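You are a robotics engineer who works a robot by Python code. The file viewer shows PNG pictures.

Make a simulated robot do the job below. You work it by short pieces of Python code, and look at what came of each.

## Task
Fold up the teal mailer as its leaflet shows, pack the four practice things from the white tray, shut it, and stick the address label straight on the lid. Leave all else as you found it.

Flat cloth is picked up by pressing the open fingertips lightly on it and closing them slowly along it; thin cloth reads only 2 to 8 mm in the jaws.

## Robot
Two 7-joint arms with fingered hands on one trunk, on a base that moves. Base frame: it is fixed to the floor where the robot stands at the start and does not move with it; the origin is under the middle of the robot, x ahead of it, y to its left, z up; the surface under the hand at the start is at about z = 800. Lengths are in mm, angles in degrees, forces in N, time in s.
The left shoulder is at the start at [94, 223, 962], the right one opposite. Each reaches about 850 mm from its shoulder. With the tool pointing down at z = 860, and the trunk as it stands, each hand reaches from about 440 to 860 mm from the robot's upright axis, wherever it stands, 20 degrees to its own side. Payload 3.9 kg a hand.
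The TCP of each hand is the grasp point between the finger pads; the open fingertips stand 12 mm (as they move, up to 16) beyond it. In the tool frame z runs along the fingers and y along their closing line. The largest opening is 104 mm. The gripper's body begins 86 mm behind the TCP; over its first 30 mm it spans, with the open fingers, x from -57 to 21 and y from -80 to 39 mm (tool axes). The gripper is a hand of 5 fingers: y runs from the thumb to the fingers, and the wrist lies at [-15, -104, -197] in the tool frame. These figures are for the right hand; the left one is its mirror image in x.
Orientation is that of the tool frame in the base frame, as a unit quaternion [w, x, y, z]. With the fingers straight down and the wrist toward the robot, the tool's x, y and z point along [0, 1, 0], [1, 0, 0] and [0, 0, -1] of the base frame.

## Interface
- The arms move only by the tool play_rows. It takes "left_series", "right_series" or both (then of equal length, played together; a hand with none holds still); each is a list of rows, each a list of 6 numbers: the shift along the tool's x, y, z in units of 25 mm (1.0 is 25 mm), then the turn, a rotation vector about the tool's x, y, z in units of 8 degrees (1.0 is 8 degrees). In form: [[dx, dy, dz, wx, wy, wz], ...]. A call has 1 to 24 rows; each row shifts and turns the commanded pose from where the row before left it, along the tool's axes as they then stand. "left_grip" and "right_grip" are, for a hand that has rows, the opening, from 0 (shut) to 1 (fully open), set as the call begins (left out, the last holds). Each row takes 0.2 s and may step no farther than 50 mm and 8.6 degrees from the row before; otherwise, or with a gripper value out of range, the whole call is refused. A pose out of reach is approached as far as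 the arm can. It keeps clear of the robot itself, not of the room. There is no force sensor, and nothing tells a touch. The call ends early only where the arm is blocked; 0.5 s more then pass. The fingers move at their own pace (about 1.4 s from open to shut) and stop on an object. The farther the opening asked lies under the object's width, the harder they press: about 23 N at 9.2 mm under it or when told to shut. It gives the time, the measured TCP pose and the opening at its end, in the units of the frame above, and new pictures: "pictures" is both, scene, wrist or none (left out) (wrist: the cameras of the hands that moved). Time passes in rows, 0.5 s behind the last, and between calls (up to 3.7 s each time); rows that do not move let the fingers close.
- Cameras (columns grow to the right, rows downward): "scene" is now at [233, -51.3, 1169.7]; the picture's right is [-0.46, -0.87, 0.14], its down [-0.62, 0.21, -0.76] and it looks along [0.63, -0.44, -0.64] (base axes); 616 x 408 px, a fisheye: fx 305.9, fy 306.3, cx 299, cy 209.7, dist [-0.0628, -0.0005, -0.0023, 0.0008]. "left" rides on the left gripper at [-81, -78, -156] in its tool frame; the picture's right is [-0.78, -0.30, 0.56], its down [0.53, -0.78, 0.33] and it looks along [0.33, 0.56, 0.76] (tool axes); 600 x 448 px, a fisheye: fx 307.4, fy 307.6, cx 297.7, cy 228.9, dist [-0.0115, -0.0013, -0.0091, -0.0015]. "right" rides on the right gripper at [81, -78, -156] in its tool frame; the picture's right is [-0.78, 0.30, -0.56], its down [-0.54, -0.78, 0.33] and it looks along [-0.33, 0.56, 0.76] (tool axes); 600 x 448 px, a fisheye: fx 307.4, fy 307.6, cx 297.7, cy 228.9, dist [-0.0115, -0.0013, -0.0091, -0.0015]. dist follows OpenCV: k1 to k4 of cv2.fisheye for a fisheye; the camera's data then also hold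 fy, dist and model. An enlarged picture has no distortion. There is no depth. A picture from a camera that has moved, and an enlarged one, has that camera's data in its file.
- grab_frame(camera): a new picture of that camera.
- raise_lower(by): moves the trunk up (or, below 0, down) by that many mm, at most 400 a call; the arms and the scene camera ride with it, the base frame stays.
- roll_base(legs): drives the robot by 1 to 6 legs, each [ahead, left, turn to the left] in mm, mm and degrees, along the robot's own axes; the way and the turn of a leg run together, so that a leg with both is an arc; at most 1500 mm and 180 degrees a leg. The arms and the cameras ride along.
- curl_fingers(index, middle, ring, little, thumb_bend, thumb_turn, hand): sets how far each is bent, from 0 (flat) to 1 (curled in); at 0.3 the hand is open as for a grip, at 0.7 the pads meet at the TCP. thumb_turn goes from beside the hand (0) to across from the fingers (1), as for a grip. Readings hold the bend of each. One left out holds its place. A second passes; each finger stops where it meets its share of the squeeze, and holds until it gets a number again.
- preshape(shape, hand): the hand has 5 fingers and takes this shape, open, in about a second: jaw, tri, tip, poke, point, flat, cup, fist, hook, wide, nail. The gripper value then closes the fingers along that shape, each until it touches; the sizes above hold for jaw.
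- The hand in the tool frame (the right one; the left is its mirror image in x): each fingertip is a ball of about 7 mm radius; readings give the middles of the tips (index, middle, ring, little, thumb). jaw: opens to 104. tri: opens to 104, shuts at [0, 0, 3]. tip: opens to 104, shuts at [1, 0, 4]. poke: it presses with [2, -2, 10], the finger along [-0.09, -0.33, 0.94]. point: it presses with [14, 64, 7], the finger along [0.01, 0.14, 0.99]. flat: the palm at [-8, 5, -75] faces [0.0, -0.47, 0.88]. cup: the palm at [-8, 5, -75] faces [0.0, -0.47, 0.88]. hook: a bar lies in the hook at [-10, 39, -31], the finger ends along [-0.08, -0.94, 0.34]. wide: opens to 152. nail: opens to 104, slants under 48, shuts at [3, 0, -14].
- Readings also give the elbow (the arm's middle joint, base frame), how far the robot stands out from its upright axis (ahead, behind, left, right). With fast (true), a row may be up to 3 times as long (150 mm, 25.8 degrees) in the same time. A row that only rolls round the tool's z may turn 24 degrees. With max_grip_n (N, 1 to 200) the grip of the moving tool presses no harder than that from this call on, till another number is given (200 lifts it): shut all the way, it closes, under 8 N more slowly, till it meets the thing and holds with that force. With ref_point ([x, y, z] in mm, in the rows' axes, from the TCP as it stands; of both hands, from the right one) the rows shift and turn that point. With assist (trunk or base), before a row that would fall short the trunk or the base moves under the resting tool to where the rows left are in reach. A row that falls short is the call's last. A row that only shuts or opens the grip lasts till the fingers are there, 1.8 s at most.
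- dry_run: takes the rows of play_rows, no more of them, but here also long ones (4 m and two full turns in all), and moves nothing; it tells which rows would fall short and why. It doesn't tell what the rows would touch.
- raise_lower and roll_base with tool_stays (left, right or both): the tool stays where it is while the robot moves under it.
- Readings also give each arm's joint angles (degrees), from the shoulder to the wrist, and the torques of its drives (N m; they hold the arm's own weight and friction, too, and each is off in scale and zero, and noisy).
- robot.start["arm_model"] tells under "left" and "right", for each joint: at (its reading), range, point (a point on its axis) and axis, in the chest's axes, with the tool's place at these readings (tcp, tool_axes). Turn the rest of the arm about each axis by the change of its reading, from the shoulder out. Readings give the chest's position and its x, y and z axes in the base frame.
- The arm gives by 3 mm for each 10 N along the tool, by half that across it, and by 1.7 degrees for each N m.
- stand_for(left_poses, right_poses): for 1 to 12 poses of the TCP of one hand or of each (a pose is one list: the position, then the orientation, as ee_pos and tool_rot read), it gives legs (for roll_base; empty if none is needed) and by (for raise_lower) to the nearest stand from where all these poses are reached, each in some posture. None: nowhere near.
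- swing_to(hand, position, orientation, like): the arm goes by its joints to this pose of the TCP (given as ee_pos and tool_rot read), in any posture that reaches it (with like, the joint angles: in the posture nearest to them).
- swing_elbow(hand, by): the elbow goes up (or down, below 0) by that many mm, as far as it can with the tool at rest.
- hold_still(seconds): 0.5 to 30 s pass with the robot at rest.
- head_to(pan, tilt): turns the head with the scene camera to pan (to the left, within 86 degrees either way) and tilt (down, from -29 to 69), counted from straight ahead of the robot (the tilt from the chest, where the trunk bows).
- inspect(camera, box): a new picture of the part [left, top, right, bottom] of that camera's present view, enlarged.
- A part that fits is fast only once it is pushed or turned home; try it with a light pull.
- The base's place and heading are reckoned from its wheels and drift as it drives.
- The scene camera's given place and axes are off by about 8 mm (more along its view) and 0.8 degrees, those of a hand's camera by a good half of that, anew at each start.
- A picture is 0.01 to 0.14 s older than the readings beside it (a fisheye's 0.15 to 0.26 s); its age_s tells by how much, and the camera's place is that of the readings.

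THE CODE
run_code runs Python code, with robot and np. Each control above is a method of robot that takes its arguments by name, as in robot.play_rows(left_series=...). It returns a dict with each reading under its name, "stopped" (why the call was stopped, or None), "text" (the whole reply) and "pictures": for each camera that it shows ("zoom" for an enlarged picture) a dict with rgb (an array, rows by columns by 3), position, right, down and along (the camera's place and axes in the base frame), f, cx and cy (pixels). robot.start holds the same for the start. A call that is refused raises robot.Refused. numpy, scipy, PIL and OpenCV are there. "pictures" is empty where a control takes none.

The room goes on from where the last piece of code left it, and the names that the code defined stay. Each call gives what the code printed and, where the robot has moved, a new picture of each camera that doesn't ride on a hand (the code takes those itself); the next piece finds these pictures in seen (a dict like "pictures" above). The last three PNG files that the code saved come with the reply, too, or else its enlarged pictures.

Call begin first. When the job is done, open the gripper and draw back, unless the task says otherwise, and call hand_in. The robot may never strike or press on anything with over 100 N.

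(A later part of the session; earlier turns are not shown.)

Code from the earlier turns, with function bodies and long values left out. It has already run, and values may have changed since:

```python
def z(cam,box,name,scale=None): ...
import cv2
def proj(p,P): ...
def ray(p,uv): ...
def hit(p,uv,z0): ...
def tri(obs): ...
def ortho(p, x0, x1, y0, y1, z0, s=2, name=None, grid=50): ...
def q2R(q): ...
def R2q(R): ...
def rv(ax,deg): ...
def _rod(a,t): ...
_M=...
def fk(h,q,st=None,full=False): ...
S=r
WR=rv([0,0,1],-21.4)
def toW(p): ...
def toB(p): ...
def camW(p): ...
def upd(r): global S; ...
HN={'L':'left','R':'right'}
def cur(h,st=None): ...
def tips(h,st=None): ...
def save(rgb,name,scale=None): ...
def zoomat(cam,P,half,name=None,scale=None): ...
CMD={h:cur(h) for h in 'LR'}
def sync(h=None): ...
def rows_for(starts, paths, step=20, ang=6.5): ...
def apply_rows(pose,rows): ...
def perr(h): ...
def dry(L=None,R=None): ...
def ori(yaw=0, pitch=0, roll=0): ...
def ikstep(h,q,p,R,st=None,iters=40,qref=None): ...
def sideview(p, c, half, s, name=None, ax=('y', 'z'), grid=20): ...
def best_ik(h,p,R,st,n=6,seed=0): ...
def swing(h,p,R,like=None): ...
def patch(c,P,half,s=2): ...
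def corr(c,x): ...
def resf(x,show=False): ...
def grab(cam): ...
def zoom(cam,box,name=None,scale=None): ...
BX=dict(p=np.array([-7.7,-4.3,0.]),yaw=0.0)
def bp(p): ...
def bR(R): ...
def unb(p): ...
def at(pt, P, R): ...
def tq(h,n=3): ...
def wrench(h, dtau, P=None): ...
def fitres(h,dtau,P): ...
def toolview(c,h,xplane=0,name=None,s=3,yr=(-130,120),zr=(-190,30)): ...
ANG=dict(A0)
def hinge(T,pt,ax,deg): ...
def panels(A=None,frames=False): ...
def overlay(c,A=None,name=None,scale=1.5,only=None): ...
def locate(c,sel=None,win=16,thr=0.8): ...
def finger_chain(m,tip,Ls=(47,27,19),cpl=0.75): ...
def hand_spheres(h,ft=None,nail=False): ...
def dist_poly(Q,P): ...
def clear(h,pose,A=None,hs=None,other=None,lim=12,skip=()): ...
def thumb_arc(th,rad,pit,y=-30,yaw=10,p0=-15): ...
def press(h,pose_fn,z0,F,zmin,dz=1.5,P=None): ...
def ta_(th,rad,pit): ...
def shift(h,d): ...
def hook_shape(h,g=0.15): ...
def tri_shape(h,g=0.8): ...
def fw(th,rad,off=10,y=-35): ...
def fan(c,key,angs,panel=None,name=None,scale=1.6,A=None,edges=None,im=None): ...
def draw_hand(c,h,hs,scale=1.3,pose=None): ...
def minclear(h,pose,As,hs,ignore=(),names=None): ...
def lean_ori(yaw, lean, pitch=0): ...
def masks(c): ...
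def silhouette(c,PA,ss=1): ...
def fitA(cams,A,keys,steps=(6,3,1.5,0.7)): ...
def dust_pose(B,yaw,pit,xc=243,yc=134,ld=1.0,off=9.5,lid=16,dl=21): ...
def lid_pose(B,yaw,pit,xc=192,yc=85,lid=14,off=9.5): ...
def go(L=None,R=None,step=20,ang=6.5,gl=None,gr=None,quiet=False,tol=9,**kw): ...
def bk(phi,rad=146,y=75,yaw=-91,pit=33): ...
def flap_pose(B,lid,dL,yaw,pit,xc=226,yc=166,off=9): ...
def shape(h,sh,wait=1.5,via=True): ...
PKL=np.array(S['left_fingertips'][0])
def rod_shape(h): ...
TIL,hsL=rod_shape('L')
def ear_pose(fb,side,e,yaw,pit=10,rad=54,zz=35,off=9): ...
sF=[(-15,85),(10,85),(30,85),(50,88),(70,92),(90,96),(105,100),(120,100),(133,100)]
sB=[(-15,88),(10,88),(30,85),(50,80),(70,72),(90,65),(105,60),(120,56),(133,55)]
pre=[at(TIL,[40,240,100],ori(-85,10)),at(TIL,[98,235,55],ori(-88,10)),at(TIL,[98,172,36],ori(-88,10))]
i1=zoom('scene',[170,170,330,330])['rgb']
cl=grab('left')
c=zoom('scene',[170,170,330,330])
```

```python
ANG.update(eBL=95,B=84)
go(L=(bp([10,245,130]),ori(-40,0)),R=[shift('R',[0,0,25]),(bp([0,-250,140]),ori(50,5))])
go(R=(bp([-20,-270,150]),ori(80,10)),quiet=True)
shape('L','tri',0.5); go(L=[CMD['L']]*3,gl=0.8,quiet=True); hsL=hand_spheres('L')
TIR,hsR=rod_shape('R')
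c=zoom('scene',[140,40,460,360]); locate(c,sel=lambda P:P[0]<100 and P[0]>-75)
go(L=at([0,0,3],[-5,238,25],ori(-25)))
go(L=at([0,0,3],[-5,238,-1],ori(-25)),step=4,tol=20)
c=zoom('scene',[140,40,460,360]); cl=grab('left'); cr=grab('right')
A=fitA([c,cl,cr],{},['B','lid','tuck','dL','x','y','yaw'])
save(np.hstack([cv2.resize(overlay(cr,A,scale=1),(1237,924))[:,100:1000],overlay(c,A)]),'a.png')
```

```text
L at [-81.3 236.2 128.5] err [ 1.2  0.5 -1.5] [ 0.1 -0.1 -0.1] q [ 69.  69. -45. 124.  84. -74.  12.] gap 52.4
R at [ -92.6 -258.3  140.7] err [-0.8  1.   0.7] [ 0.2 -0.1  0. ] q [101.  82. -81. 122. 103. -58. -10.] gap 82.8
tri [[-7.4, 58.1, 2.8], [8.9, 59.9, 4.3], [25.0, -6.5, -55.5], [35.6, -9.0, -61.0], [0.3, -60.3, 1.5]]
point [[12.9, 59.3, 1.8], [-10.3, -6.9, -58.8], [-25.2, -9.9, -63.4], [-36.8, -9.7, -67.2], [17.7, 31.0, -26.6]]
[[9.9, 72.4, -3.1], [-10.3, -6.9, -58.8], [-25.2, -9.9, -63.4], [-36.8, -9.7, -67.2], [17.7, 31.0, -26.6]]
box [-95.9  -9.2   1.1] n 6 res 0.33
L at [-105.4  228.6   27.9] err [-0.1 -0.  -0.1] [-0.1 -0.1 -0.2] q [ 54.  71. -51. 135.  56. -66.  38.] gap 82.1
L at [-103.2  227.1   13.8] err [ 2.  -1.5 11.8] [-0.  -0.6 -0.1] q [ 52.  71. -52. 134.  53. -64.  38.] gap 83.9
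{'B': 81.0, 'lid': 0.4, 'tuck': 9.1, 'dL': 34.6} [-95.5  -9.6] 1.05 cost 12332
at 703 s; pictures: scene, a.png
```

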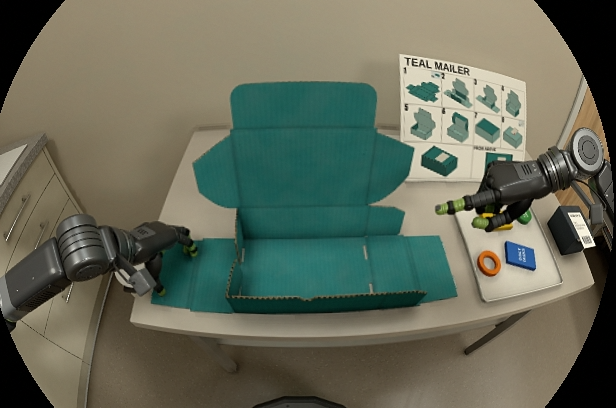

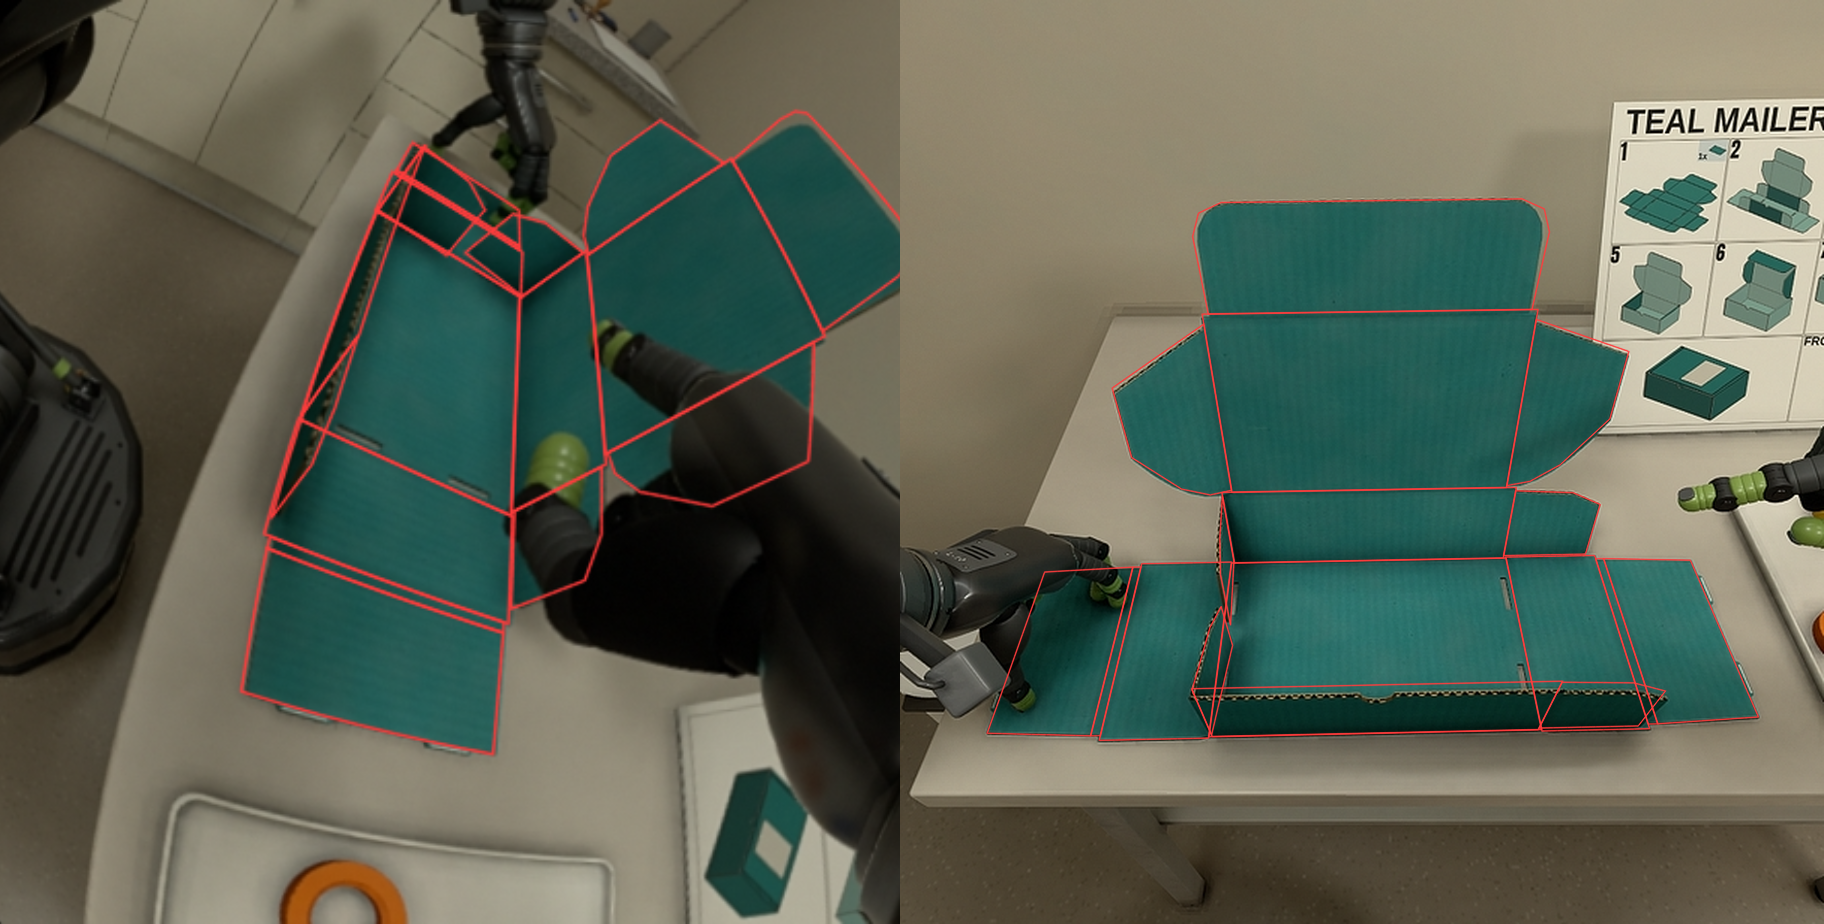

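```python
ANG.update(B=82,F=87,lid=0,dL=35)
print(S['right_fingertips']); TIR=np.array(S['right_fingertips'][0]); hsR=hand_spheres('R')
k=dict(pit=2,zz=23)
pre=[at(TIR,[-60,-225,140],ori(85,5)),at(TIR,[-100,-228,70],ori(88,2)),at(TIR,[-99,-172,24],ori(88,2))]
pF=[ear_pose('F','R',e,y,**k) for e,y in sF[1:]]
print(dry(R=pre+[p[0] for p in pF]).split('\n')[0]); print([clear('R',p,None,hsR,lim=10) for p in pre]); print([clear('R',p,A_,hsR,lim=6) for p,A_ in pF[::2]+pF[-1:]])
go(R=pre); go(R=[p[0] for p in pF],step=8); upd(robot.hold_still(seconds=1))
i1=zoom('scene',[290,190,450,350])['rgb']
go(R=[ear_pose('F','R',e,y,**k)[0] for e,y in ((120,100),(105,100),(90,96),(70,92),(55,90))],step=8)
go(R=at(TIR,[-20,-205,80],ori(85,5)))
c=zoom('scene',[290,190,450,350])
save(np.hstack([i1,fan(c,'eFR',[70,80,90,100,110],scale=1,edges=[3])]),'a.png',1.4)
```

```text
[[11.7, 95.1, -23.8], [-10.3, -6.9, -58.8], [-25.2, -9.9, -63.4], [-36.8, -9.7, -67.2], [17.7, 31.0, -26.6]]
every row is in reach
[[], [], [(8, 'index2', 'eFR'), (9, 'index1', 'eFR')]]
[[(-2, 'index2', 'eFR'), (-2, 'index3', 'eFR'), (2, 'index1', 'eFR')], [(-1, 'index3', 'eFR'), (3, 'index2', 'eFR')], [(0, 'index3', 'eFR')], [(2, 'index3', 'eFR')], [(2, 'index3', 'eFR')]]
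R at [-182.4 -277.9   -3.9] err [-1.2 -0.1 -0.8] [ 0.2 -0.3 -0. ] q [ 80.  85. -87. 120. 118. -58. -68.] gap 50.8
R at [ -94.2 -187.4   -4.3] err [ 0.   0.7 -0.2] [ 0.3 -0.2 -0.3] q [ 83.  59. -85. 104. 116. -64. -66.] gap 56.8
R at [-116.2 -260.1   -4.4] err [-0.6  0.4 -0.3] [ 0.1 -0.1 -0. ] q [ 80.  73. -83. 108. 117. -62. -67.] gap 51.2
R at [-107.1 -308.2   46.3] err [-0.7 -0.1 -1.7] [ 0.2  0.1 -0.2] q [ 82.  78. -78. 104. 125. -69. -69.] gap 51.1
at 718 s; pictures: scene, a.png
```

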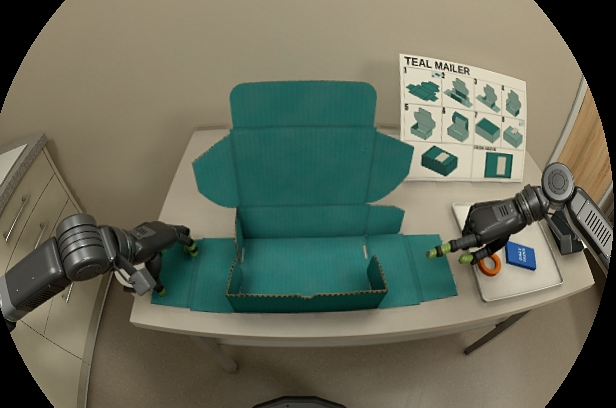

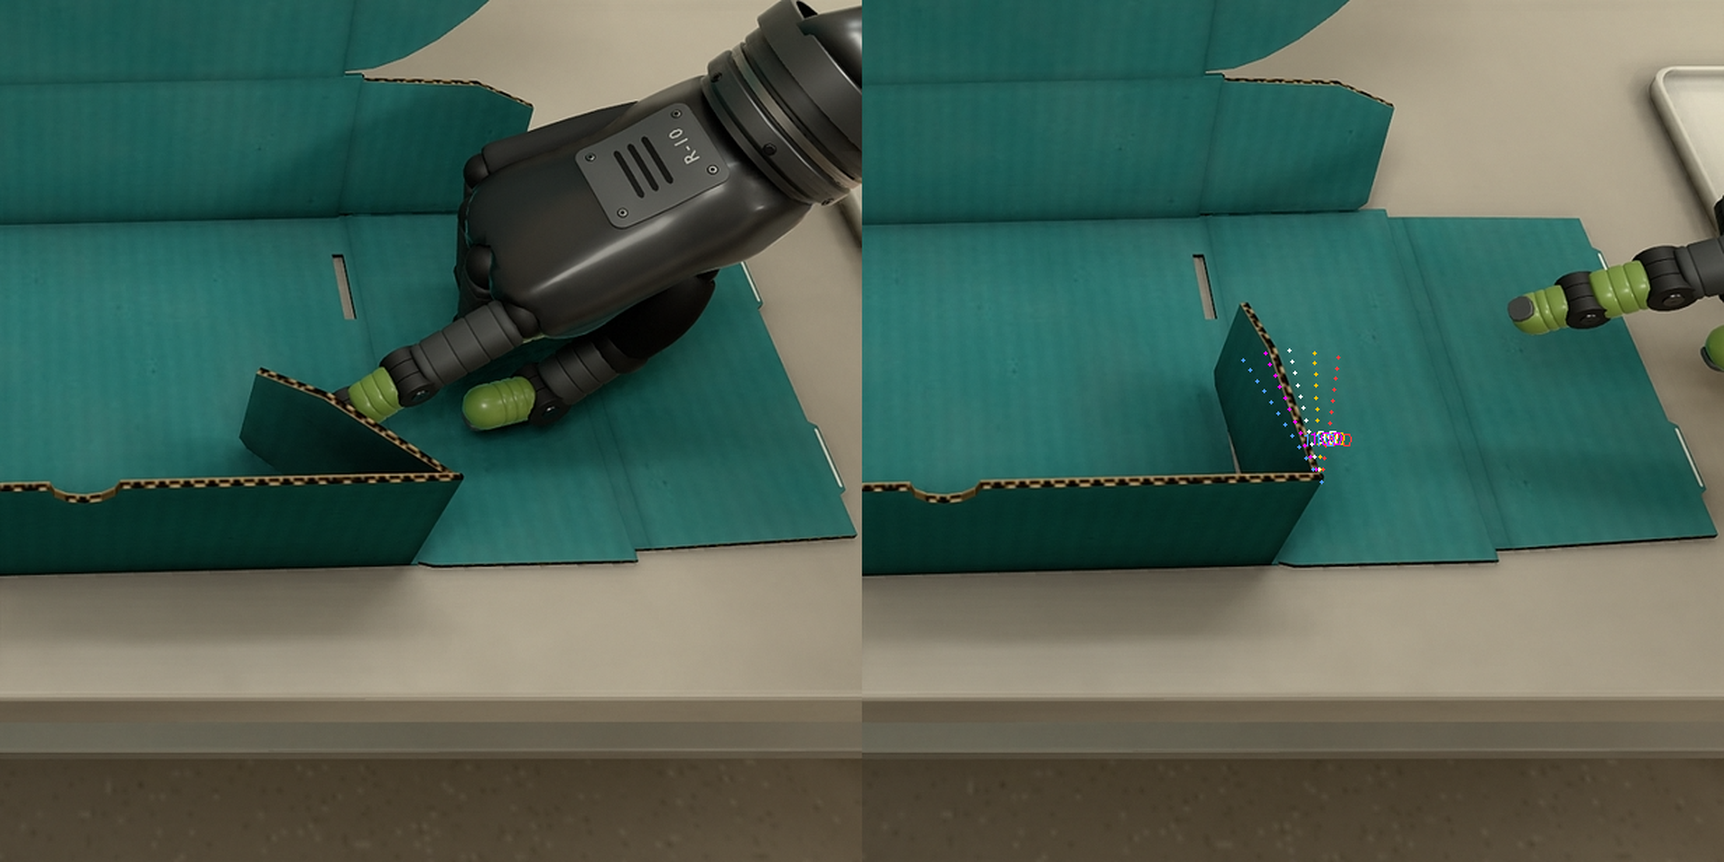

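```python
ANG.update(eFR=97,F=88)
pre=[at(TIR,[40,-240,80],ori(85,5)),at(TIR,[102,-235,50],ori(88,2)),at(TIR,[102,-172,24],ori(88,2))]
sBR=[(10,88),(30,85),(50,80),(70,75),(90,70),(105,68),(120,66),(131,66)]
def sh3(po,dx): return (po[0]+bR(np.eye(3))@[dx,0,0],po[1])
pB=[(sh3(p,3),A_) for p,A_ in [ear_pose('B','R',e,y,**k) for e,y in sBR]]
print(dry(R=pre+[p[0] for p in pB]).split('\n')[0]); print([clear('R',p,None,hsR,lim=10) for p in pre]); print([clear('R',p,A_,hsR,lim=6) for p,A_ in pB[::2]+pB[-1:]])
go(R=pre); go(R=[p[0] for p in pB],step=8); upd(robot.hold_still(seconds=1))
i1=zoom('scene',[290,170,450,330])['rgb']
go(R=[ear_pose('B','R',e,y,**k)[0] for e,y in ((120,66),(105,68),(90,70),(70,75),(55,80))],step=8)
go(R=[at(TIR,[20,-205,70],ori(80,5)),at(TIR,[-20,-225,130],ori(80,10))])
c=zoom('scene',[290,170,450,330])
save(np.hstack([i1,fan(c,'eBR',[70,80,90,100,110],scale=1,edges=[3])]),'a.png',1.4)
ANG.update(eBR=95)
c=zoom('scene',[140,40,460,360]); cl=grab('left'); cr=grab('right')
A=fitA([c,cl,cr],{},['B','lid','tuck','dL','x','y','yaw'])
save(np.hstack([cv2.resize(overlay(cr,A,scale=1),(1237,924))[:,100:1000],overlay(c,A)]),'b.png')
```

```text
every row is in reach
[[], [], [(9, 'index2', 'eBR'), (10, 'index1', 'eBR')]]
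[[(-2, 'index2', 'eBR'), (-2, 'index3', 'eBR'), (2, 'index1', 'eBR')], [(0, 'index3', 'eBR'), (3, 'index2', 'eBR')], [(0, 'index3', 'eBR')], [(1, 'index3', 'eBR')], [(1, 'index3', 'eBR')]]
R at [  19.4 -273.9   -4. ] err [-0.4  0.2 -0.9] [ 0.1  0.1 -0.4] q [ 85.  53. -83.  73. 121. -72. -76.] gap 51.1
R at [ -87.3 -189.3   -3.6] err [0.7 0.4 0.5] [-0.2 -0.  -0.1] q [ 84.  67. -89. 117.  94. -45. -23.] gap 51.9
R at [ -59.8 -259.8   -3.9] err [-0.5  0.3  0.2] [ 0.3 -0.1 -0.2] q [ 82.  68. -84. 100. 116. -58. -60.] gap 51.0
R at [-115.6 -325.5   90.3] err [-1.8 -0.3  0.3] [ 0.  -0.1 -0.2] q [ 83.  84. -75. 104. 132. -70. -69.] gap 51.0
{'B': 83.4, 'lid': -1.8, 'tuck': 10.5, 'dL': 33.5} [-94.8  -9.2] 1.19 cost 10247
at 733 s; pictures: scene, a.png, b.png
```

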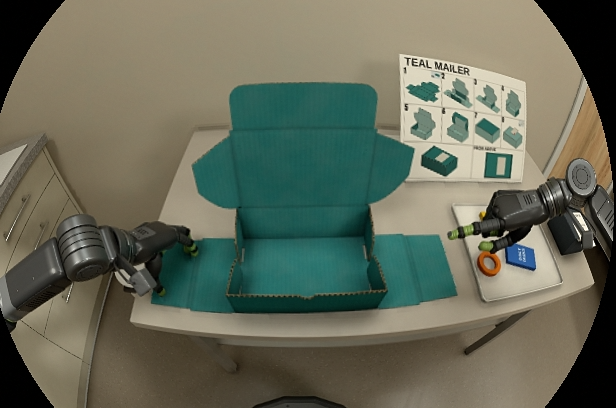

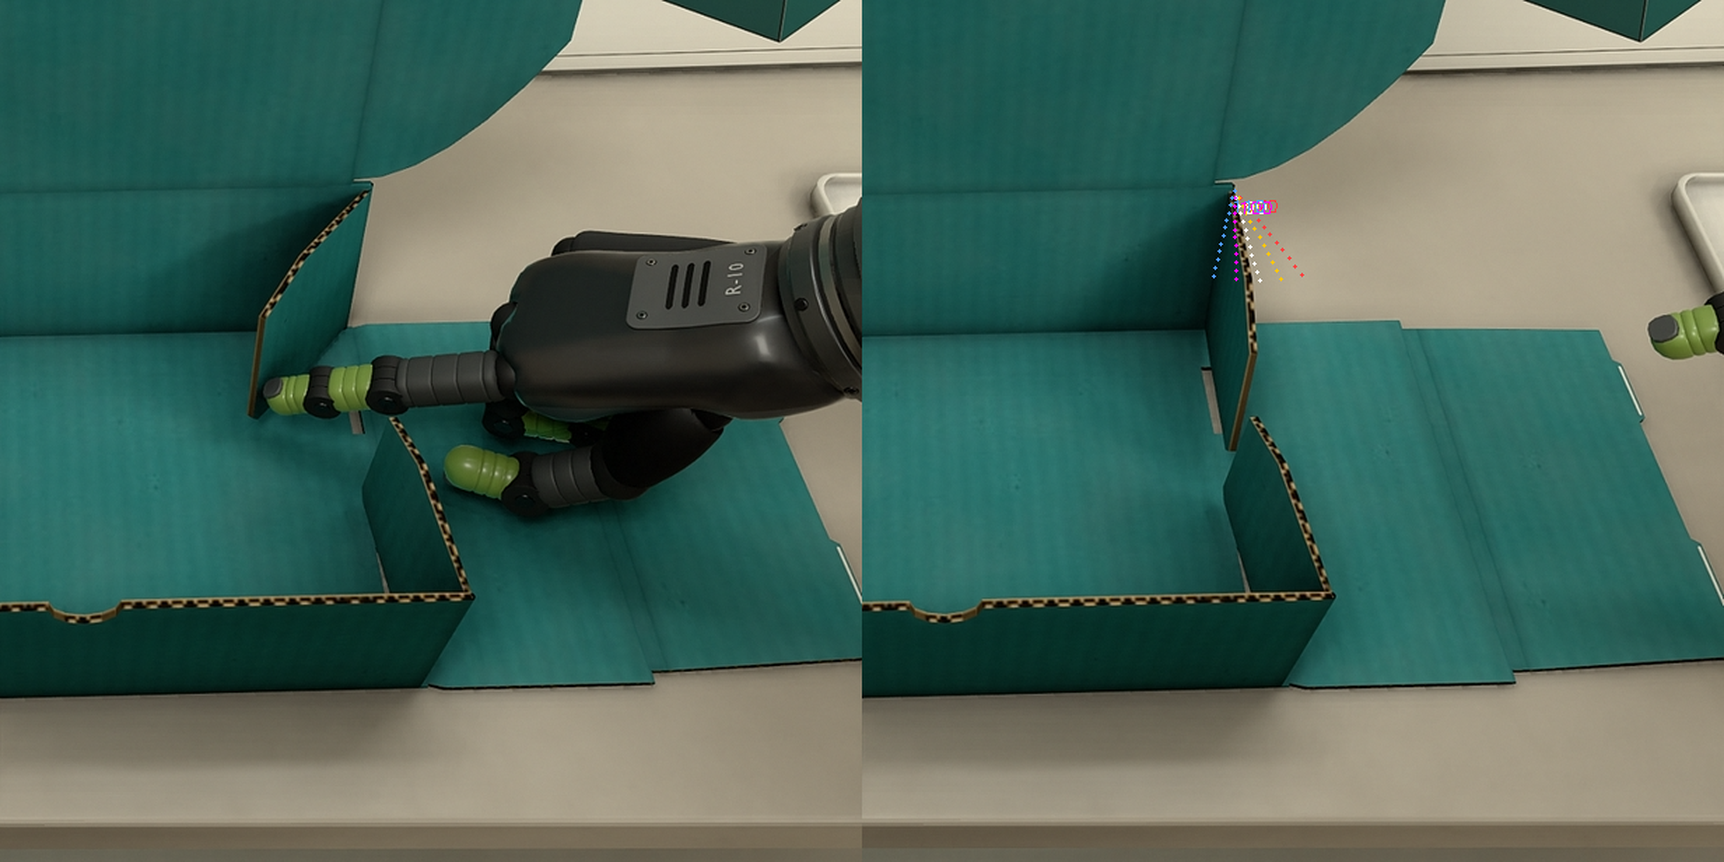

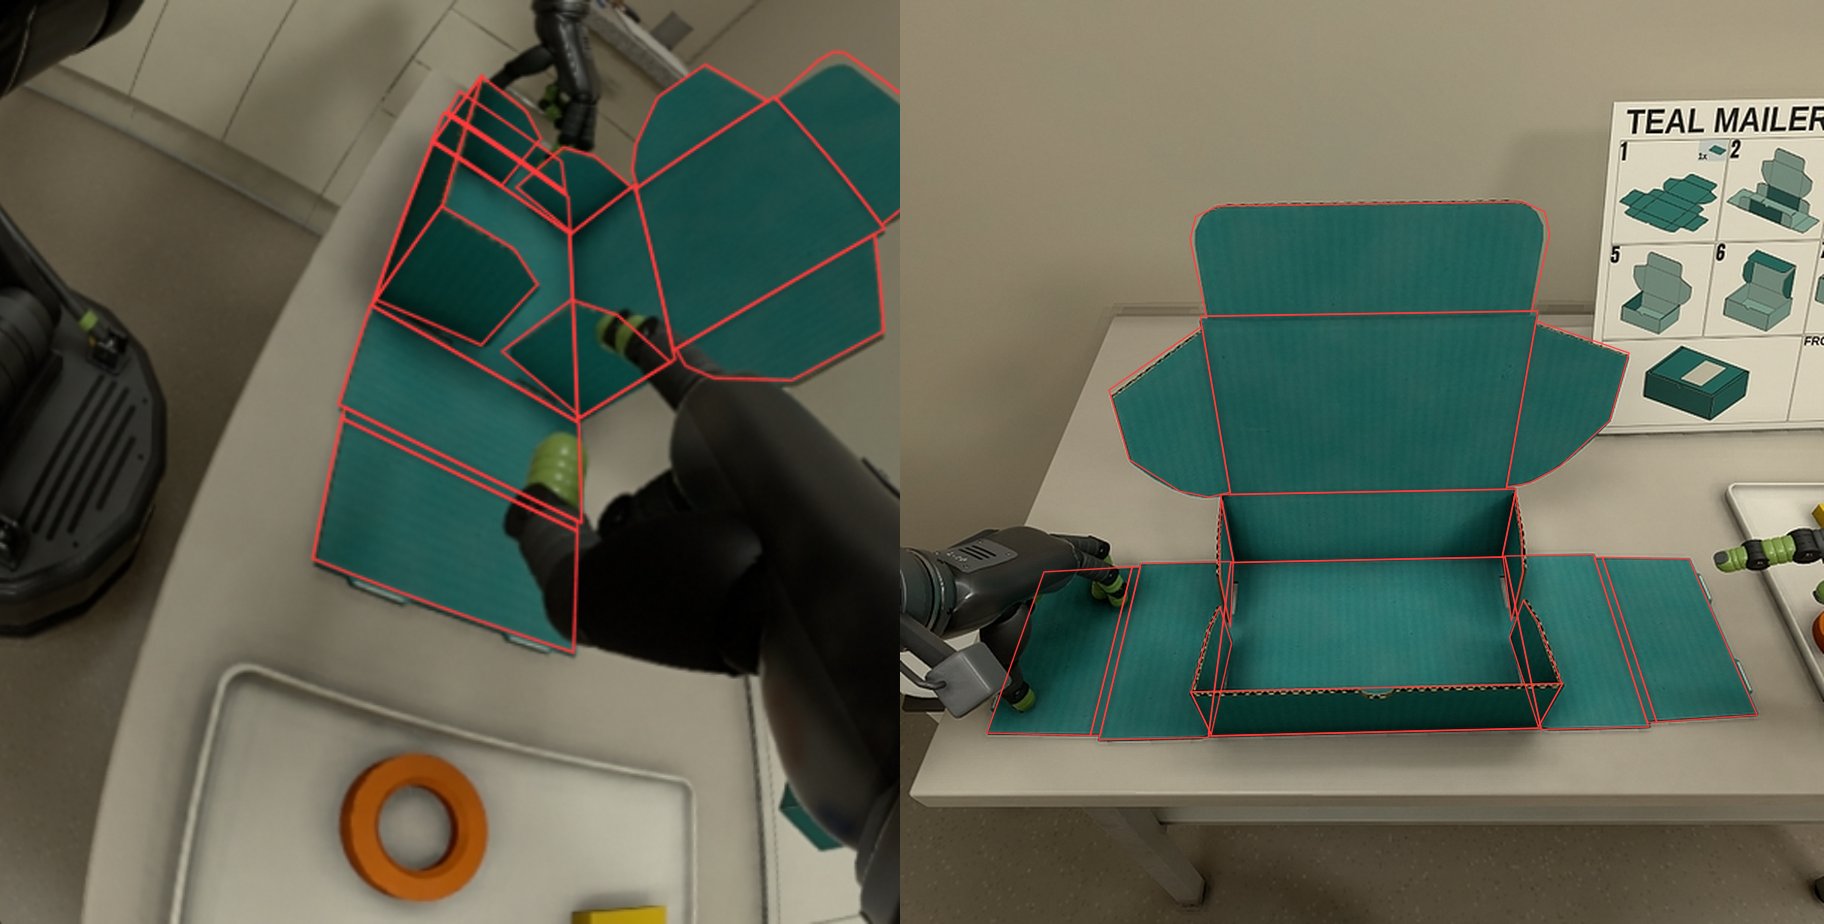

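```python
ANG.update(B=83,lid=-1,tuck=4,dL=34)
TIl=np.array(S['left_fingertips'][0]); print(TIl)
RL=ori(-15,-12); RR=ori(15,-12)
pl_=lambda z_:at(TIl,[90,232,z_],RL); pr_=lambda z_:at(TIR,[90,-235,z_],RR)
print(clear('L',pl_(7),None,hsL),clear('R',pr_(7),None,hsR))
print(dry(L=[pl_(50),pl_(7),(pl_(7)[0]+[-85,0,0],pl_(7)[1])],R=[pr_(50),pr_(7),(pr_(7)[0]+[-85,0,0],pr_(7)[1])]).split('\n')[0])
go(L=[shift('L',[0,0,35]),pl_(45),pl_(20)],R=[at(TIR,[20,-240,110],ori(45,0)),pr_(60),pr_(20)])
TIl=np.array(S['left_fingertips'][0]); TIR=np.array(S['right_fingertips'][0]); print(TIl,TIR)
go(L=pl_(6),R=pr_(5),step=4)
print(unb(tips('L')[0]),unb(tips('R')[0]))
go(L=shift('L',[-45,0,0]),R=shift('R',[-49,0,0]),step=5)
BX['p']=BX['p']+[-35,0,0]; BX['yaw']=0.5
c=zoom('scene',[130,60,470,400]); locate(c,sel=lambda P:P[0]<100 and P[0]>-80); overlay(c,None,'a.png')
```

```text
[-9.  49.3  3.7]
[(-1, 'middle3', 'table'), (8, 'index3', 'IL')] [(0, 'index3', 'table'), (9, 'index3', 'IR')]
every row is in reach
L at [-54.2 244.8  33.4] err [-0.6  0.1 -0.5] [ 0.1 -0.2  0. ] q [ 64.  58. -52. 118.  62. -85.  37.] gap 81.4
R at [ -89.1 -280.8   16.4] err [ 1.6  0.1 -0.1] [ 0.1  0.2 -0.2] q [ 83.  74. -81. 124.  69. -67.  37.] gap 51.0
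[-9.  49.3  3.7] [ 12.2  95.9 -25.6]
L at [-52.8 243.5  21. ] err [ 0.7 -1.2  1.1] [ 0.1 -0.6 -0.1] q [ 62.  58. -53. 118.  60. -83.  37.] gap 81.3
R at [ -91.  -280.2   -0.7] err [ 0.7  1.4 -0.6] [ 0.3 -0.3 -0.1] q [ 81.  74. -82. 123.  66. -65.  38.] gap 51.9
[ 90.8 230.7   7.6] [  92.4 -234.3    5.2]
L at [-98.9 243.2  21.1] err [-0.4 -1.5  1.2] [ 0.1 -0.6 -0.1] q [ 58.  64. -52. 128.  61. -83.  42.] gap 81.1
R at [-139.3 -279.6    0.2] err [1.4 2.  0.3] [ 0.3 -0.5 -0.2] q [ 79.  80. -82. 133.  63. -64.  42.] gap 53.3
box [-123.3  -11.     2.1] n 2 res 0.24
at 740 s; pictures: scene, a.png
```

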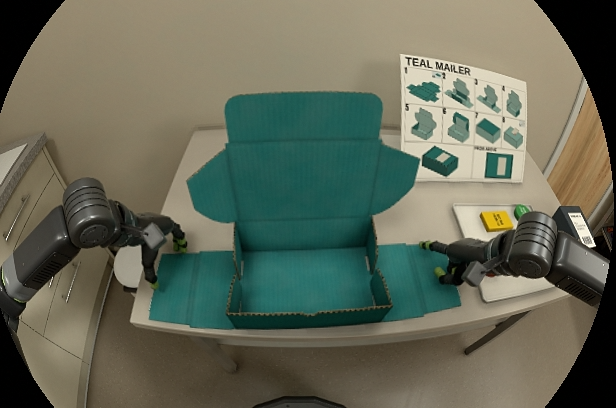

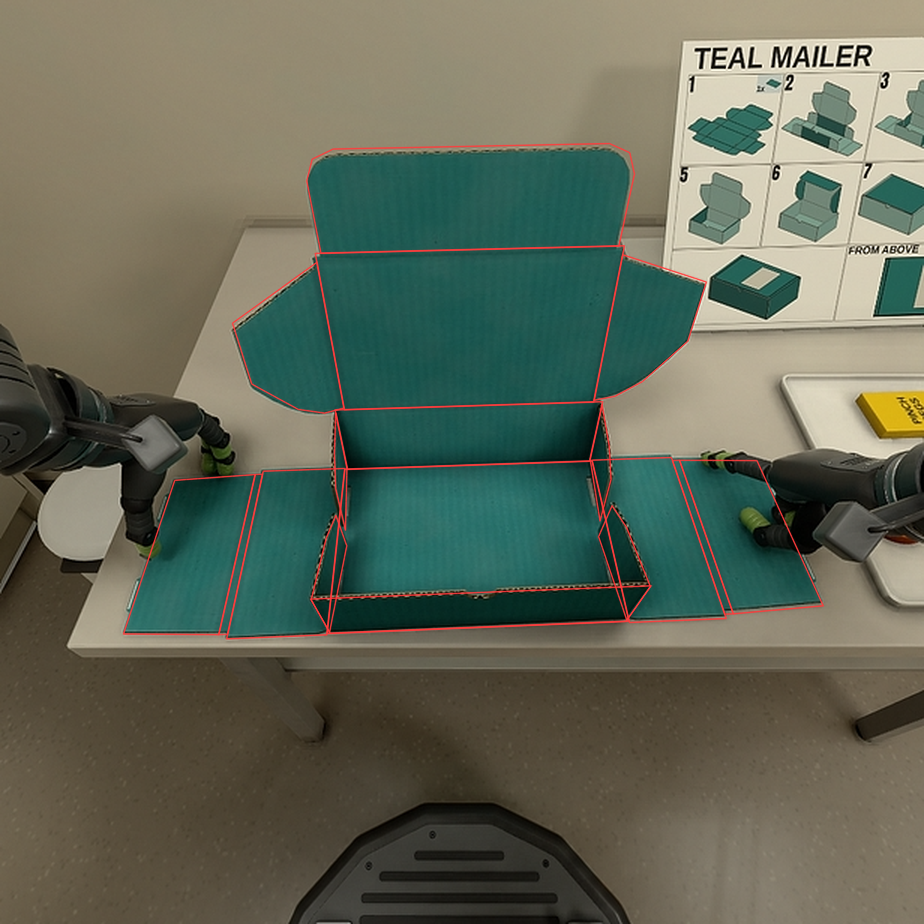

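```python
RR=ori(20,-38); pr_=lambda z_,x=88:at(TIR,[x,-235,z_],RR)
print(clear('R',pr_(7),None,hsR),dry(R=[pr_(30),pr_(6),pr_(6,20)]).split('\n')[0])
go(R=[shift('R',[0,0,20]),pr_(25)]); TIR=np.array(S['right_fingertips'][0]); go(R=pr_(4.5),step=4); print(unb(tips('R')[0]),S['right_fingertips'][0])
dl=-88-tips('L')[0][0]; dr=-90-tips('R')[0][0]; print(dl,dr)
go(L=shift('L',[dl,0,0]),R=shift('R',[dr,0,0]),step=5)
BX['p']=np.array([-166,-11,0.]); BX['yaw']=0.3
c=zoom('scene',[130,60,470,400]); A=fitA([c],{},['x','y','yaw']); overlay(c,None,'a.png')
```

```text
[(-1, 'index3', 'table'), (5, 'index3', 'IR')] every row is in reach
R at [-107.  -288.6   64.7] err [-0.3 -0.3  0.8] [ 0.  -0.1 -0. ] q [ 92.  60. -81. 108.  89. -96.  25.] gap 51.0
R at [-106.7 -287.3   44.3] err [-0.4  0.7  0.5] [ 0.2 -0.4  0. ] q [ 90.  60. -81. 108.  87. -93.  25.] gap 50.9
[  87.9 -234.1    5.7] [12.0, 95.9, -25.0]
-31.906979039282568 -63.25341687879555
L at [-128.5  244.3   21. ] err [ 2.  -0.4  1.1] [ 0.1 -0.8 -0. ] q [ 56.  68. -51. 134.  60. -81.  46.] gap 80.2
R at [-169.8 -287.7   45.4] err [-0.2  0.3  1.6] [ 0.2 -0.9 -0.1] q [ 88.  68. -80. 122.  88. -93.  32.] gap 49.7
{} [-166.8   -7.2] -1.06 cost 10152
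at 747 s; pictures: scene, a.png
```

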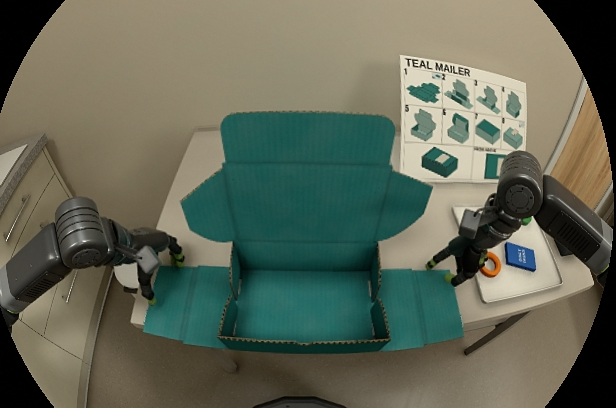

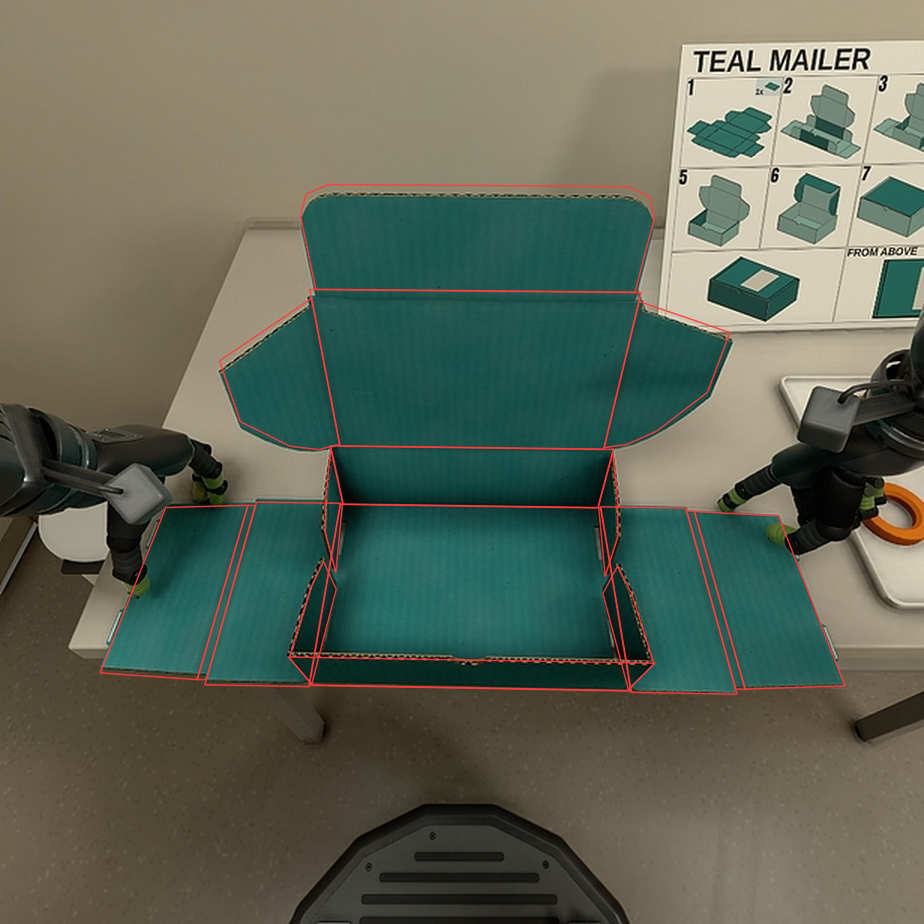

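```python
go(L=[shift('L',[4,0,15]),(bp([60,260,150]),ori(-45,0))],R=[shift('R',[4,0,15]),at(TIR,[70,-250,140],ori(45,0))])
upd(robot.roll_base(legs=[[-120,0,0]])); sync(); print(toW(S['chest position']))
c=zoom('scene',[140,60,460,360]); cl=grab('left'); cr=grab('right')
A=fitA([c,cl,cr],{},['x','y','yaw','B','lid','dL']); overlay(c,A,'a.png')
# table front edge
ortho(c,-260,-160,-400,350,0,2,'b.png',grid=20)
hsL=hand_spheres('L'); hsR=hand_spheres('R')
LH=ori(-65)
for P in([-5,20,110],[-8,20,60],[-8,20,10]): print(P,minclear('L',at([0,0,3],P,LH),[{}],hsL,ignore=('base',)))
def side_pt(side,phi,rad,x,off=9):
    sy=1 if side=='L' else -1; t=np.radians(phi)
    return np.array([x,sy*(120.5+rad*np.cos(t)+off*np.sin(t)),1.5+rad*np.sin(t)-off*np.cos(t)])
sq=[(0,-58,30,40),(10,-57,30,40),(20,-52,30,40),(35,-48,33,38),(50,-45,36,35),(65,-45,40,32),(80,-45,45,30),(92,-45,45,30)]
for phi,x,yaw,pit in sq:
    ld=min(1,phi/45); A=dict(SR=phi-7*ld,TR=9*ld,IR=9*ld)
    print(phi,clear('R',at(TIR,side_pt('R',phi,132,x),ori(yaw,pit)),A,hsR,(hsL,at([0,0,3],[-8,20,10],LH)),lim=12))
```

```text
L at [-101.6  251.3  149.8] err [ 0.4 -0.3 -0.2] [ 0.1 -0.2 -0.1] q [ 68.  72. -39. 125.  92. -76.   4.] gap 80.7
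R at [-162.8 -332.7  114.6] err [-0.7  0.9 -0.4] [-0.1 -0.1 -0.5] q [ 92. 100. -76. 129. 105. -60. -16.] gap 50.8
[-626.3   -0.5  276.4]
{'B': 83.7, 'lid': 2.5, 'dL': 35.5} [-166.    -5.8] -1.36 cost 9926
[-5, 20, 110] (47.8, 'little1', 'lid')
[-8, 20, 60] (34.9, 'thumb2', 'F')
[-8, 20, 10] (30.5, 'thumb1', 'F')
0 [(-70, 'thumb1', 'table'), (-8, 'index2', 'IR'), (-8, 'index3', 'IR')]
10 [(-47, 'thumb1', 'table'), (-6, 'index2', 'IR'), (-6, 'index3', 'IR')]
20 [(-24, 'thumb1', 'table'), (-3, 'index2', 'IR'), (-3, 'index3', 'IR'), (9, 'index1', 'IR')]
35 [(0, 'index2', 'IR'), (0, 'index3', 'IR'), (10, 'index1', 'IR'), (11, 'thumb1', 'table')]
50 [(0, 'index3', 'IR'), (4, 'index2', 'IR')]
65 [(0, 'index3', 'IR'), (7, 'index2', 'IR')]
80 [(-1, 'index3', 'IR'), (11, 'index2', 'IR')]
92 [(-1, 'index3', 'IR')]
at 751 s; pictures: scene, a.png, b.png
```

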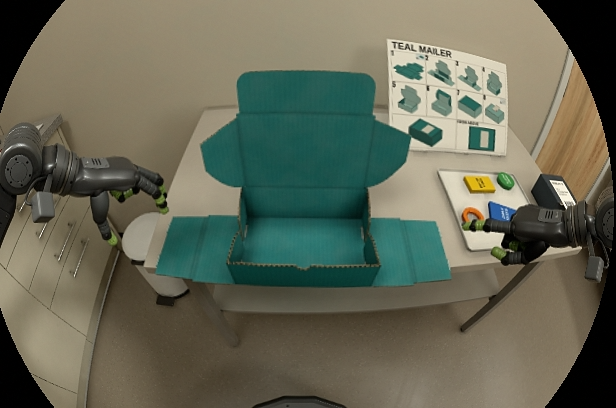

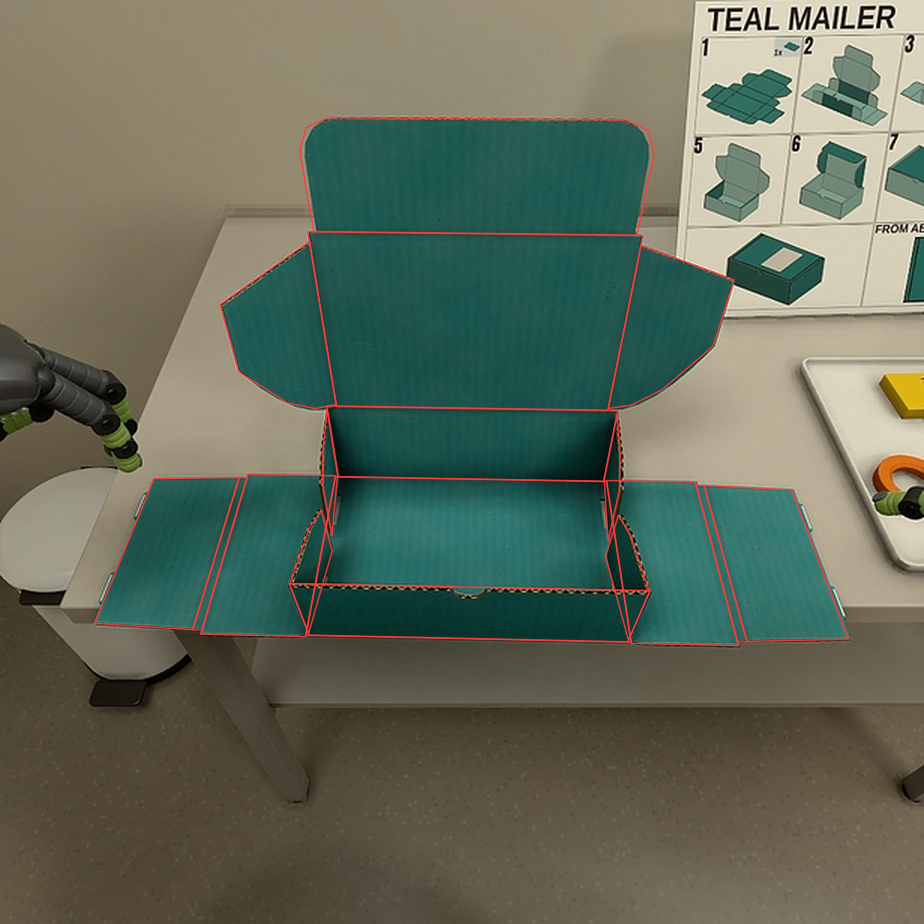

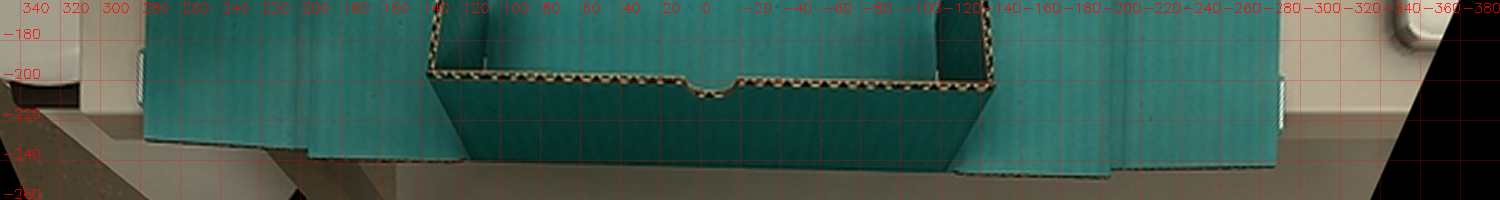

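```python
ANG.update(B=83.5,lid=2,dL=35)
def table_clear(pose,hs):
    Q=hs[0]@pose[1].T+pose[0]; d=np.hypot(np.maximum(-216-Q[:,0],0),np.maximum(Q[:,2],0))-hs[1]; return round(d.min(),1),str(hs[2][d.argmin()])
pre=[at(TIR,[-70,-262,90],ori(35,20)),at(TIR,[-100,-255,40],ori(30,38)),at(TIR,[-100,-253,-17],ori(30,40)),at(TIR,[-58,-253,-17],ori(30,40))]
sq=[(0,-58,30,40),(10,-57,30,40),(20,-54,30,40),(35,-50,33,38),(50,-47,36,35),(65,-45,40,32),(80,-45,45,30),(90,-45,45,30)]
arc=[at(TIR,side_pt('R',phi,132,x),ori(yaw,pit)) for phi,x,yaw,pit in sq]
print([table_clear(p,hsR) for p in pre+arc]); print([clear('R',p,None,hsR,lim=8,)[:2] for p in pre])
t=dry(R=pre+arc).split('\n')[0]; print(t)
lp=[at([0,0,3],[-20,200,140],ori(-55)),at([0,0,3],[-5,20,125],LH),at([0,0,3],[-8,20,25],LH)]
t2=dry(L=lp).split('\n')[0]; print(t2,[minclear('L',p,[{}],hsL,ignore=('base',)) for p in lp])
if t.startswith('every') and t2.startswith('every'):
    go(L=lp); go(L=at([0,0,3],[-8,20,2],LH),step=4,tol=20)
    go(R=pre[:3]); go(R=pre[3],step=8)
    save(zoomat('right',tips('R')[0],100)['rgb'],'a.png')
```

```text
[(np.float64(85.7), 'index3'), (np.float64(60.9), 'index3'), (np.float64(48.2), 'index3'), (np.float64(6.2), 'index3'), (np.float64(6.2), 'index3'), (np.float64(12.3), 'index3'), (np.float64(31.6), 'index3'), (np.float64(44.8), 'ring1'), (np.float64(63.0), 'ring1'), (np.float64(81.8), 'ring1'), (np.float64(94.2), 'ring1'), (np.float64(97.5), 'ring1')]
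[[], [(-19, 'thumb1', 'table')], [(-80, 'thumb1', 'table')], [(-80, 'thumb1', 'table'), (2, 'index2', 'IR')]]
right hand would fall short: row 2, 3, 4, 5, 6, 7, 8 (row 2: joint 3 at its end (1 is at the shoulder); short by 16.0 mm and 4.0 degrees; another posture of the arm reaches the last pose; with assist the robot looks for a place from which the rows are in reach)
every row is in reach [(23.5, 'middle2', 'dL'), (42.3, 'palm', 'lid'), (31.1, 'thumb1', 'F')]
at 751 s; pictures: scene
```

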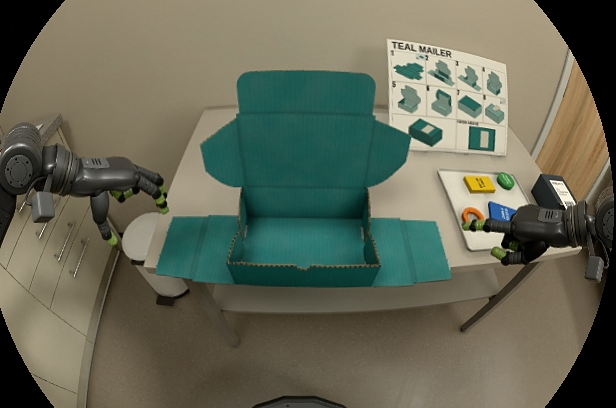

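```python
print(S['right_joint angles'],toW(S['right_elbow']))
for p in (pre[0],pre[2],arc[-1]): b_=best_ik('R',p[0],p[1],S,6); print(b_[0],round(-b_[1]),b_[2].round(0),b_[5].round(0))
upd(robot.swing_elbow(hand='right',by=-150)); sync('R'); print(S['right_joint angles'],toW(S['right_elbow']))
print(dry(R=pre+arc).split('\n')[0])
```

```text
[92.5, 99.9, -75.9, 129.2, 105.2, -60.1, -15.4] [-620.5 -548.3  281.3]
False 7 [ 48. 113. -76. 137.  22.   4.  54.] [-655. -530.  361.]
False 25 [ 28.  88. -92. 119.  79.  49. -26.] [-575. -548.  241.]
False 3 [ 20.  93. -36. 141.  15. -10.  60.] [-571. -549.  281.]
[168.5, 106.8, -141.1, 129.2, 96.5, -78.0, -11.8] [-596.  -539.9  187.8]
right hand would fall short: row 2, 3, 4, 5, 6, 7, 8, 9, 10, 11, 12 (row 2: joint 2, 3 at its end (1 is at the shoulder); short by 16.0 mm and 4.0 degrees; another posture of the arm reaches the last pose; with assist the robot looks for a place from which the rows are in reach)
at 754 s; pictures: scene
```

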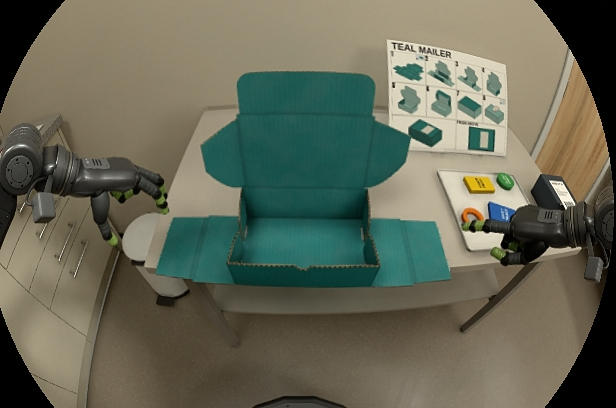

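```python
def shifted(dx=0,dy=0,dz=0):
    st=dict(S); st['chest position']=list(np.array(S['chest position'])+WR@[dx,dy,dz]); return st
def follow(h,path,q0,st=None):
    q=np.array(q0,float); rg=_M[HN[h]]['rg']; out=[]
    for p,R in path:
        q,e,a,el=ikstep(h,q,p,R,st,25); out.append((round(min((q-rg[:,0]).min(),(rg[:,1]-q).min())),round(e,1),q.round(0),el.round(0)))
    return out
roll_=[(bp([0,-150,130]),bR(ori(90,40))),(bp([0,-100,80]),bR(ori(90,15))),(bp([0,-115,40]),bR(ori(90,-10)))]
for dx in (0,-70):
    for q0 in ([0,40,-20,110,-60,30,100],[0,40,-20,110,60,-30,0],[10,60,-50,120,10,-20,60]):
        o=follow('R',[pre[1],pre[2],arc[3],arc[-1]]+roll_,q0,shifted(dx))
        print(dx,q0); print(*[ (x[0],x[1],x[2].tolist(),x[3].tolist()) for x in (o[0],o[1],o[3],o[4],o[6])],sep='\n')
```

```text
0 [0, 40, -20, 110, -60, 30, 100]
(14, np.float64(0.0), [-50.0, 40.0, 27.0, 130.0, -58.0, 20.0, 98.0], [-783.0, -438.0, 126.0])
(25, np.float64(0.0), [-39.0, 28.0, 21.0, 119.0, -60.0, 30.0, 88.0], [-782.0, -383.0, 66.0])
(3, np.float64(0.0), [-42.0, 85.0, 28.0, 141.0, 42.0, -13.0, 30.0], [-586.0, -548.0, 249.0])
(0, np.float64(11.8), [-66.0, 116.0, 66.0, 103.0, 164.0, -48.0, -86.0], [-431.0, -508.0, 310.0])
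(5, np.float64(0.0), [-59.0, 142.0, 54.0, 101.0, 126.0, -46.0, -46.0], [-333.0, -407.0, 368.0])
0 [0, 40, -20, 110, 60, -30, 0]
(4, np.float64(0.0), [-62.0, 56.0, 25.0, 130.0, 21.0, 12.0, 25.0], [-741.0, -500.0, 196.0])
(18, np.float64(0.0), [-48.0, 53.0, 9.0, 119.0, 16.0, 18.0, 22.0], [-735.0, -485.0, 148.0])
(3, np.float64(0.0), [-35.0, 84.0, 21.0, 141.0, 47.0, -14.0, 25.0], [-589.0, -547.0, 241.0])
(12, np.float64(0.0), [-46.0, 135.0, 21.0, 96.0, 34.0, 62.0, 52.0], [-384.0, -447.0, 399.0])
(0, np.float64(0.0), [-53.0, 147.0, 44.0, 101.0, -43.0, 40.0, 127.0], [-332.0, -386.0, 400.0])
0 [10, 60, -50, 120, 10, -20, 60]
(11, np.float64(0.0), [-55.0, 48.0, 25.0, 130.0, -29.0, 13.0, 72.0], [-766.0, -471.0, 161.0])
(22, np.float64(0.0), [-44.0, 40.0, 15.0, 119.0, -35.0, 21.0, 67.0], [-769.0, -435.0, 104.0])
(3, np.float64(0.0), [-40.0, 85.0, 25.0, 141.0, 44.0, -14.0, 29.0], [-587.0, -548.0, 247.0])
(0, np.float64(11.8), [-66.0, 116.0, 66.0, 103.0, 164.0, -48.0, -86.0], [-431.0, -508.0, 310.0])
(5, np.float64(0.0), [-59.0, 142.0, 54.0, 101.0, 126.0, -46.0, -46.0], [-333.0, -407.0, 368.0])
-70 [0, 40, -20, 110, -60, 30, 100]
(20, np.float64(0.0), [-38.0, 56.0, 15.0, 124.0, -52.0, 8.0, 101.0], [-769.0, -496.0, 135.0])
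(31, np.float64(0.0), [-28.0, 42.0, 9.0, 113.0, -53.0, 18.0, 89.0], [-780.0, -445.0, 68.0])
(15, np.float64(0.0), [68.0, 82.0, -78.0, 129.0, 56.0, -13.0, 21.0], [-594.0, -542.0, 244.0])
(27, np.float64(0.0), [66.0, 46.0, -47.0, 77.0, 137.0, -73.0, -73.0], [-446.0, -446.0, 160.0])
(36, np.float64(0.0), [84.0, 34.0, -72.0, 82.0, 96.0, -79.0, -44.0], [-381.0, -388.0, 212.0])
-70 [0, 40, -20, 110, 60, -30, 0]
(20, np.float64(0.0), [-44.0, 68.0, 13.0, 124.0, 58.0, 9.0, -5.0], [-735.0, -528.0, 187.0])
(31, np.float64(0.0), [-27.0, 68.0, -11.0, 113.0, 56.0, 19.0, -7.0], [-712.0, -523.0, 158.0])
(15, np.float64(0.0), [16.0, 68.0, -17.0, 129.0, 70.0, -30.0, -2.0], [-617.0, -523.0, 151.0])
(32, np.float64(0.0), [57.0, 37.0, -25.0, 77.0, 120.0, -83.0, -65.0], [-441.0, -409.0, 111.0])
(32, np.float64(0.0), [79.0, 33.0, -64.0, 82.0, 91.0, -83.0, -44.0], [-382.0, -382.0, 192.0])
-70 [10, 60, -50, 120, 10, -20, 60]
(20, np.float64(0.0), [-40.0, 60.0, 14.0, 124.0, -19.0, 5.0, 69.0], [-759.0, -508.0, 152.0])
(31, np.float64(0.0), [-29.0, 50.0, 4.0, 113.0, -22.0, 13.0, 63.0], [-765.0, -475.0, 96.0])
(15, np.float64(0.0), [54.0, 81.0, -63.0, 129.0, 60.0, -15.0, 16.0], [-598.0, -541.0, 232.0])
(32, np.float64(0.0), [63.0, 44.0, -40.0, 77.0, 132.0, -75.0, -70.0], [-445.0, -437.0, 145.0])
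(35, np.float64(0.0), [83.0, 34.0, -69.0, 82.0, 94.0, -80.0, -44.0], [-381.0, -387.0, 206.0])
at 754 s; pictures: none, as the robot has not moved
```

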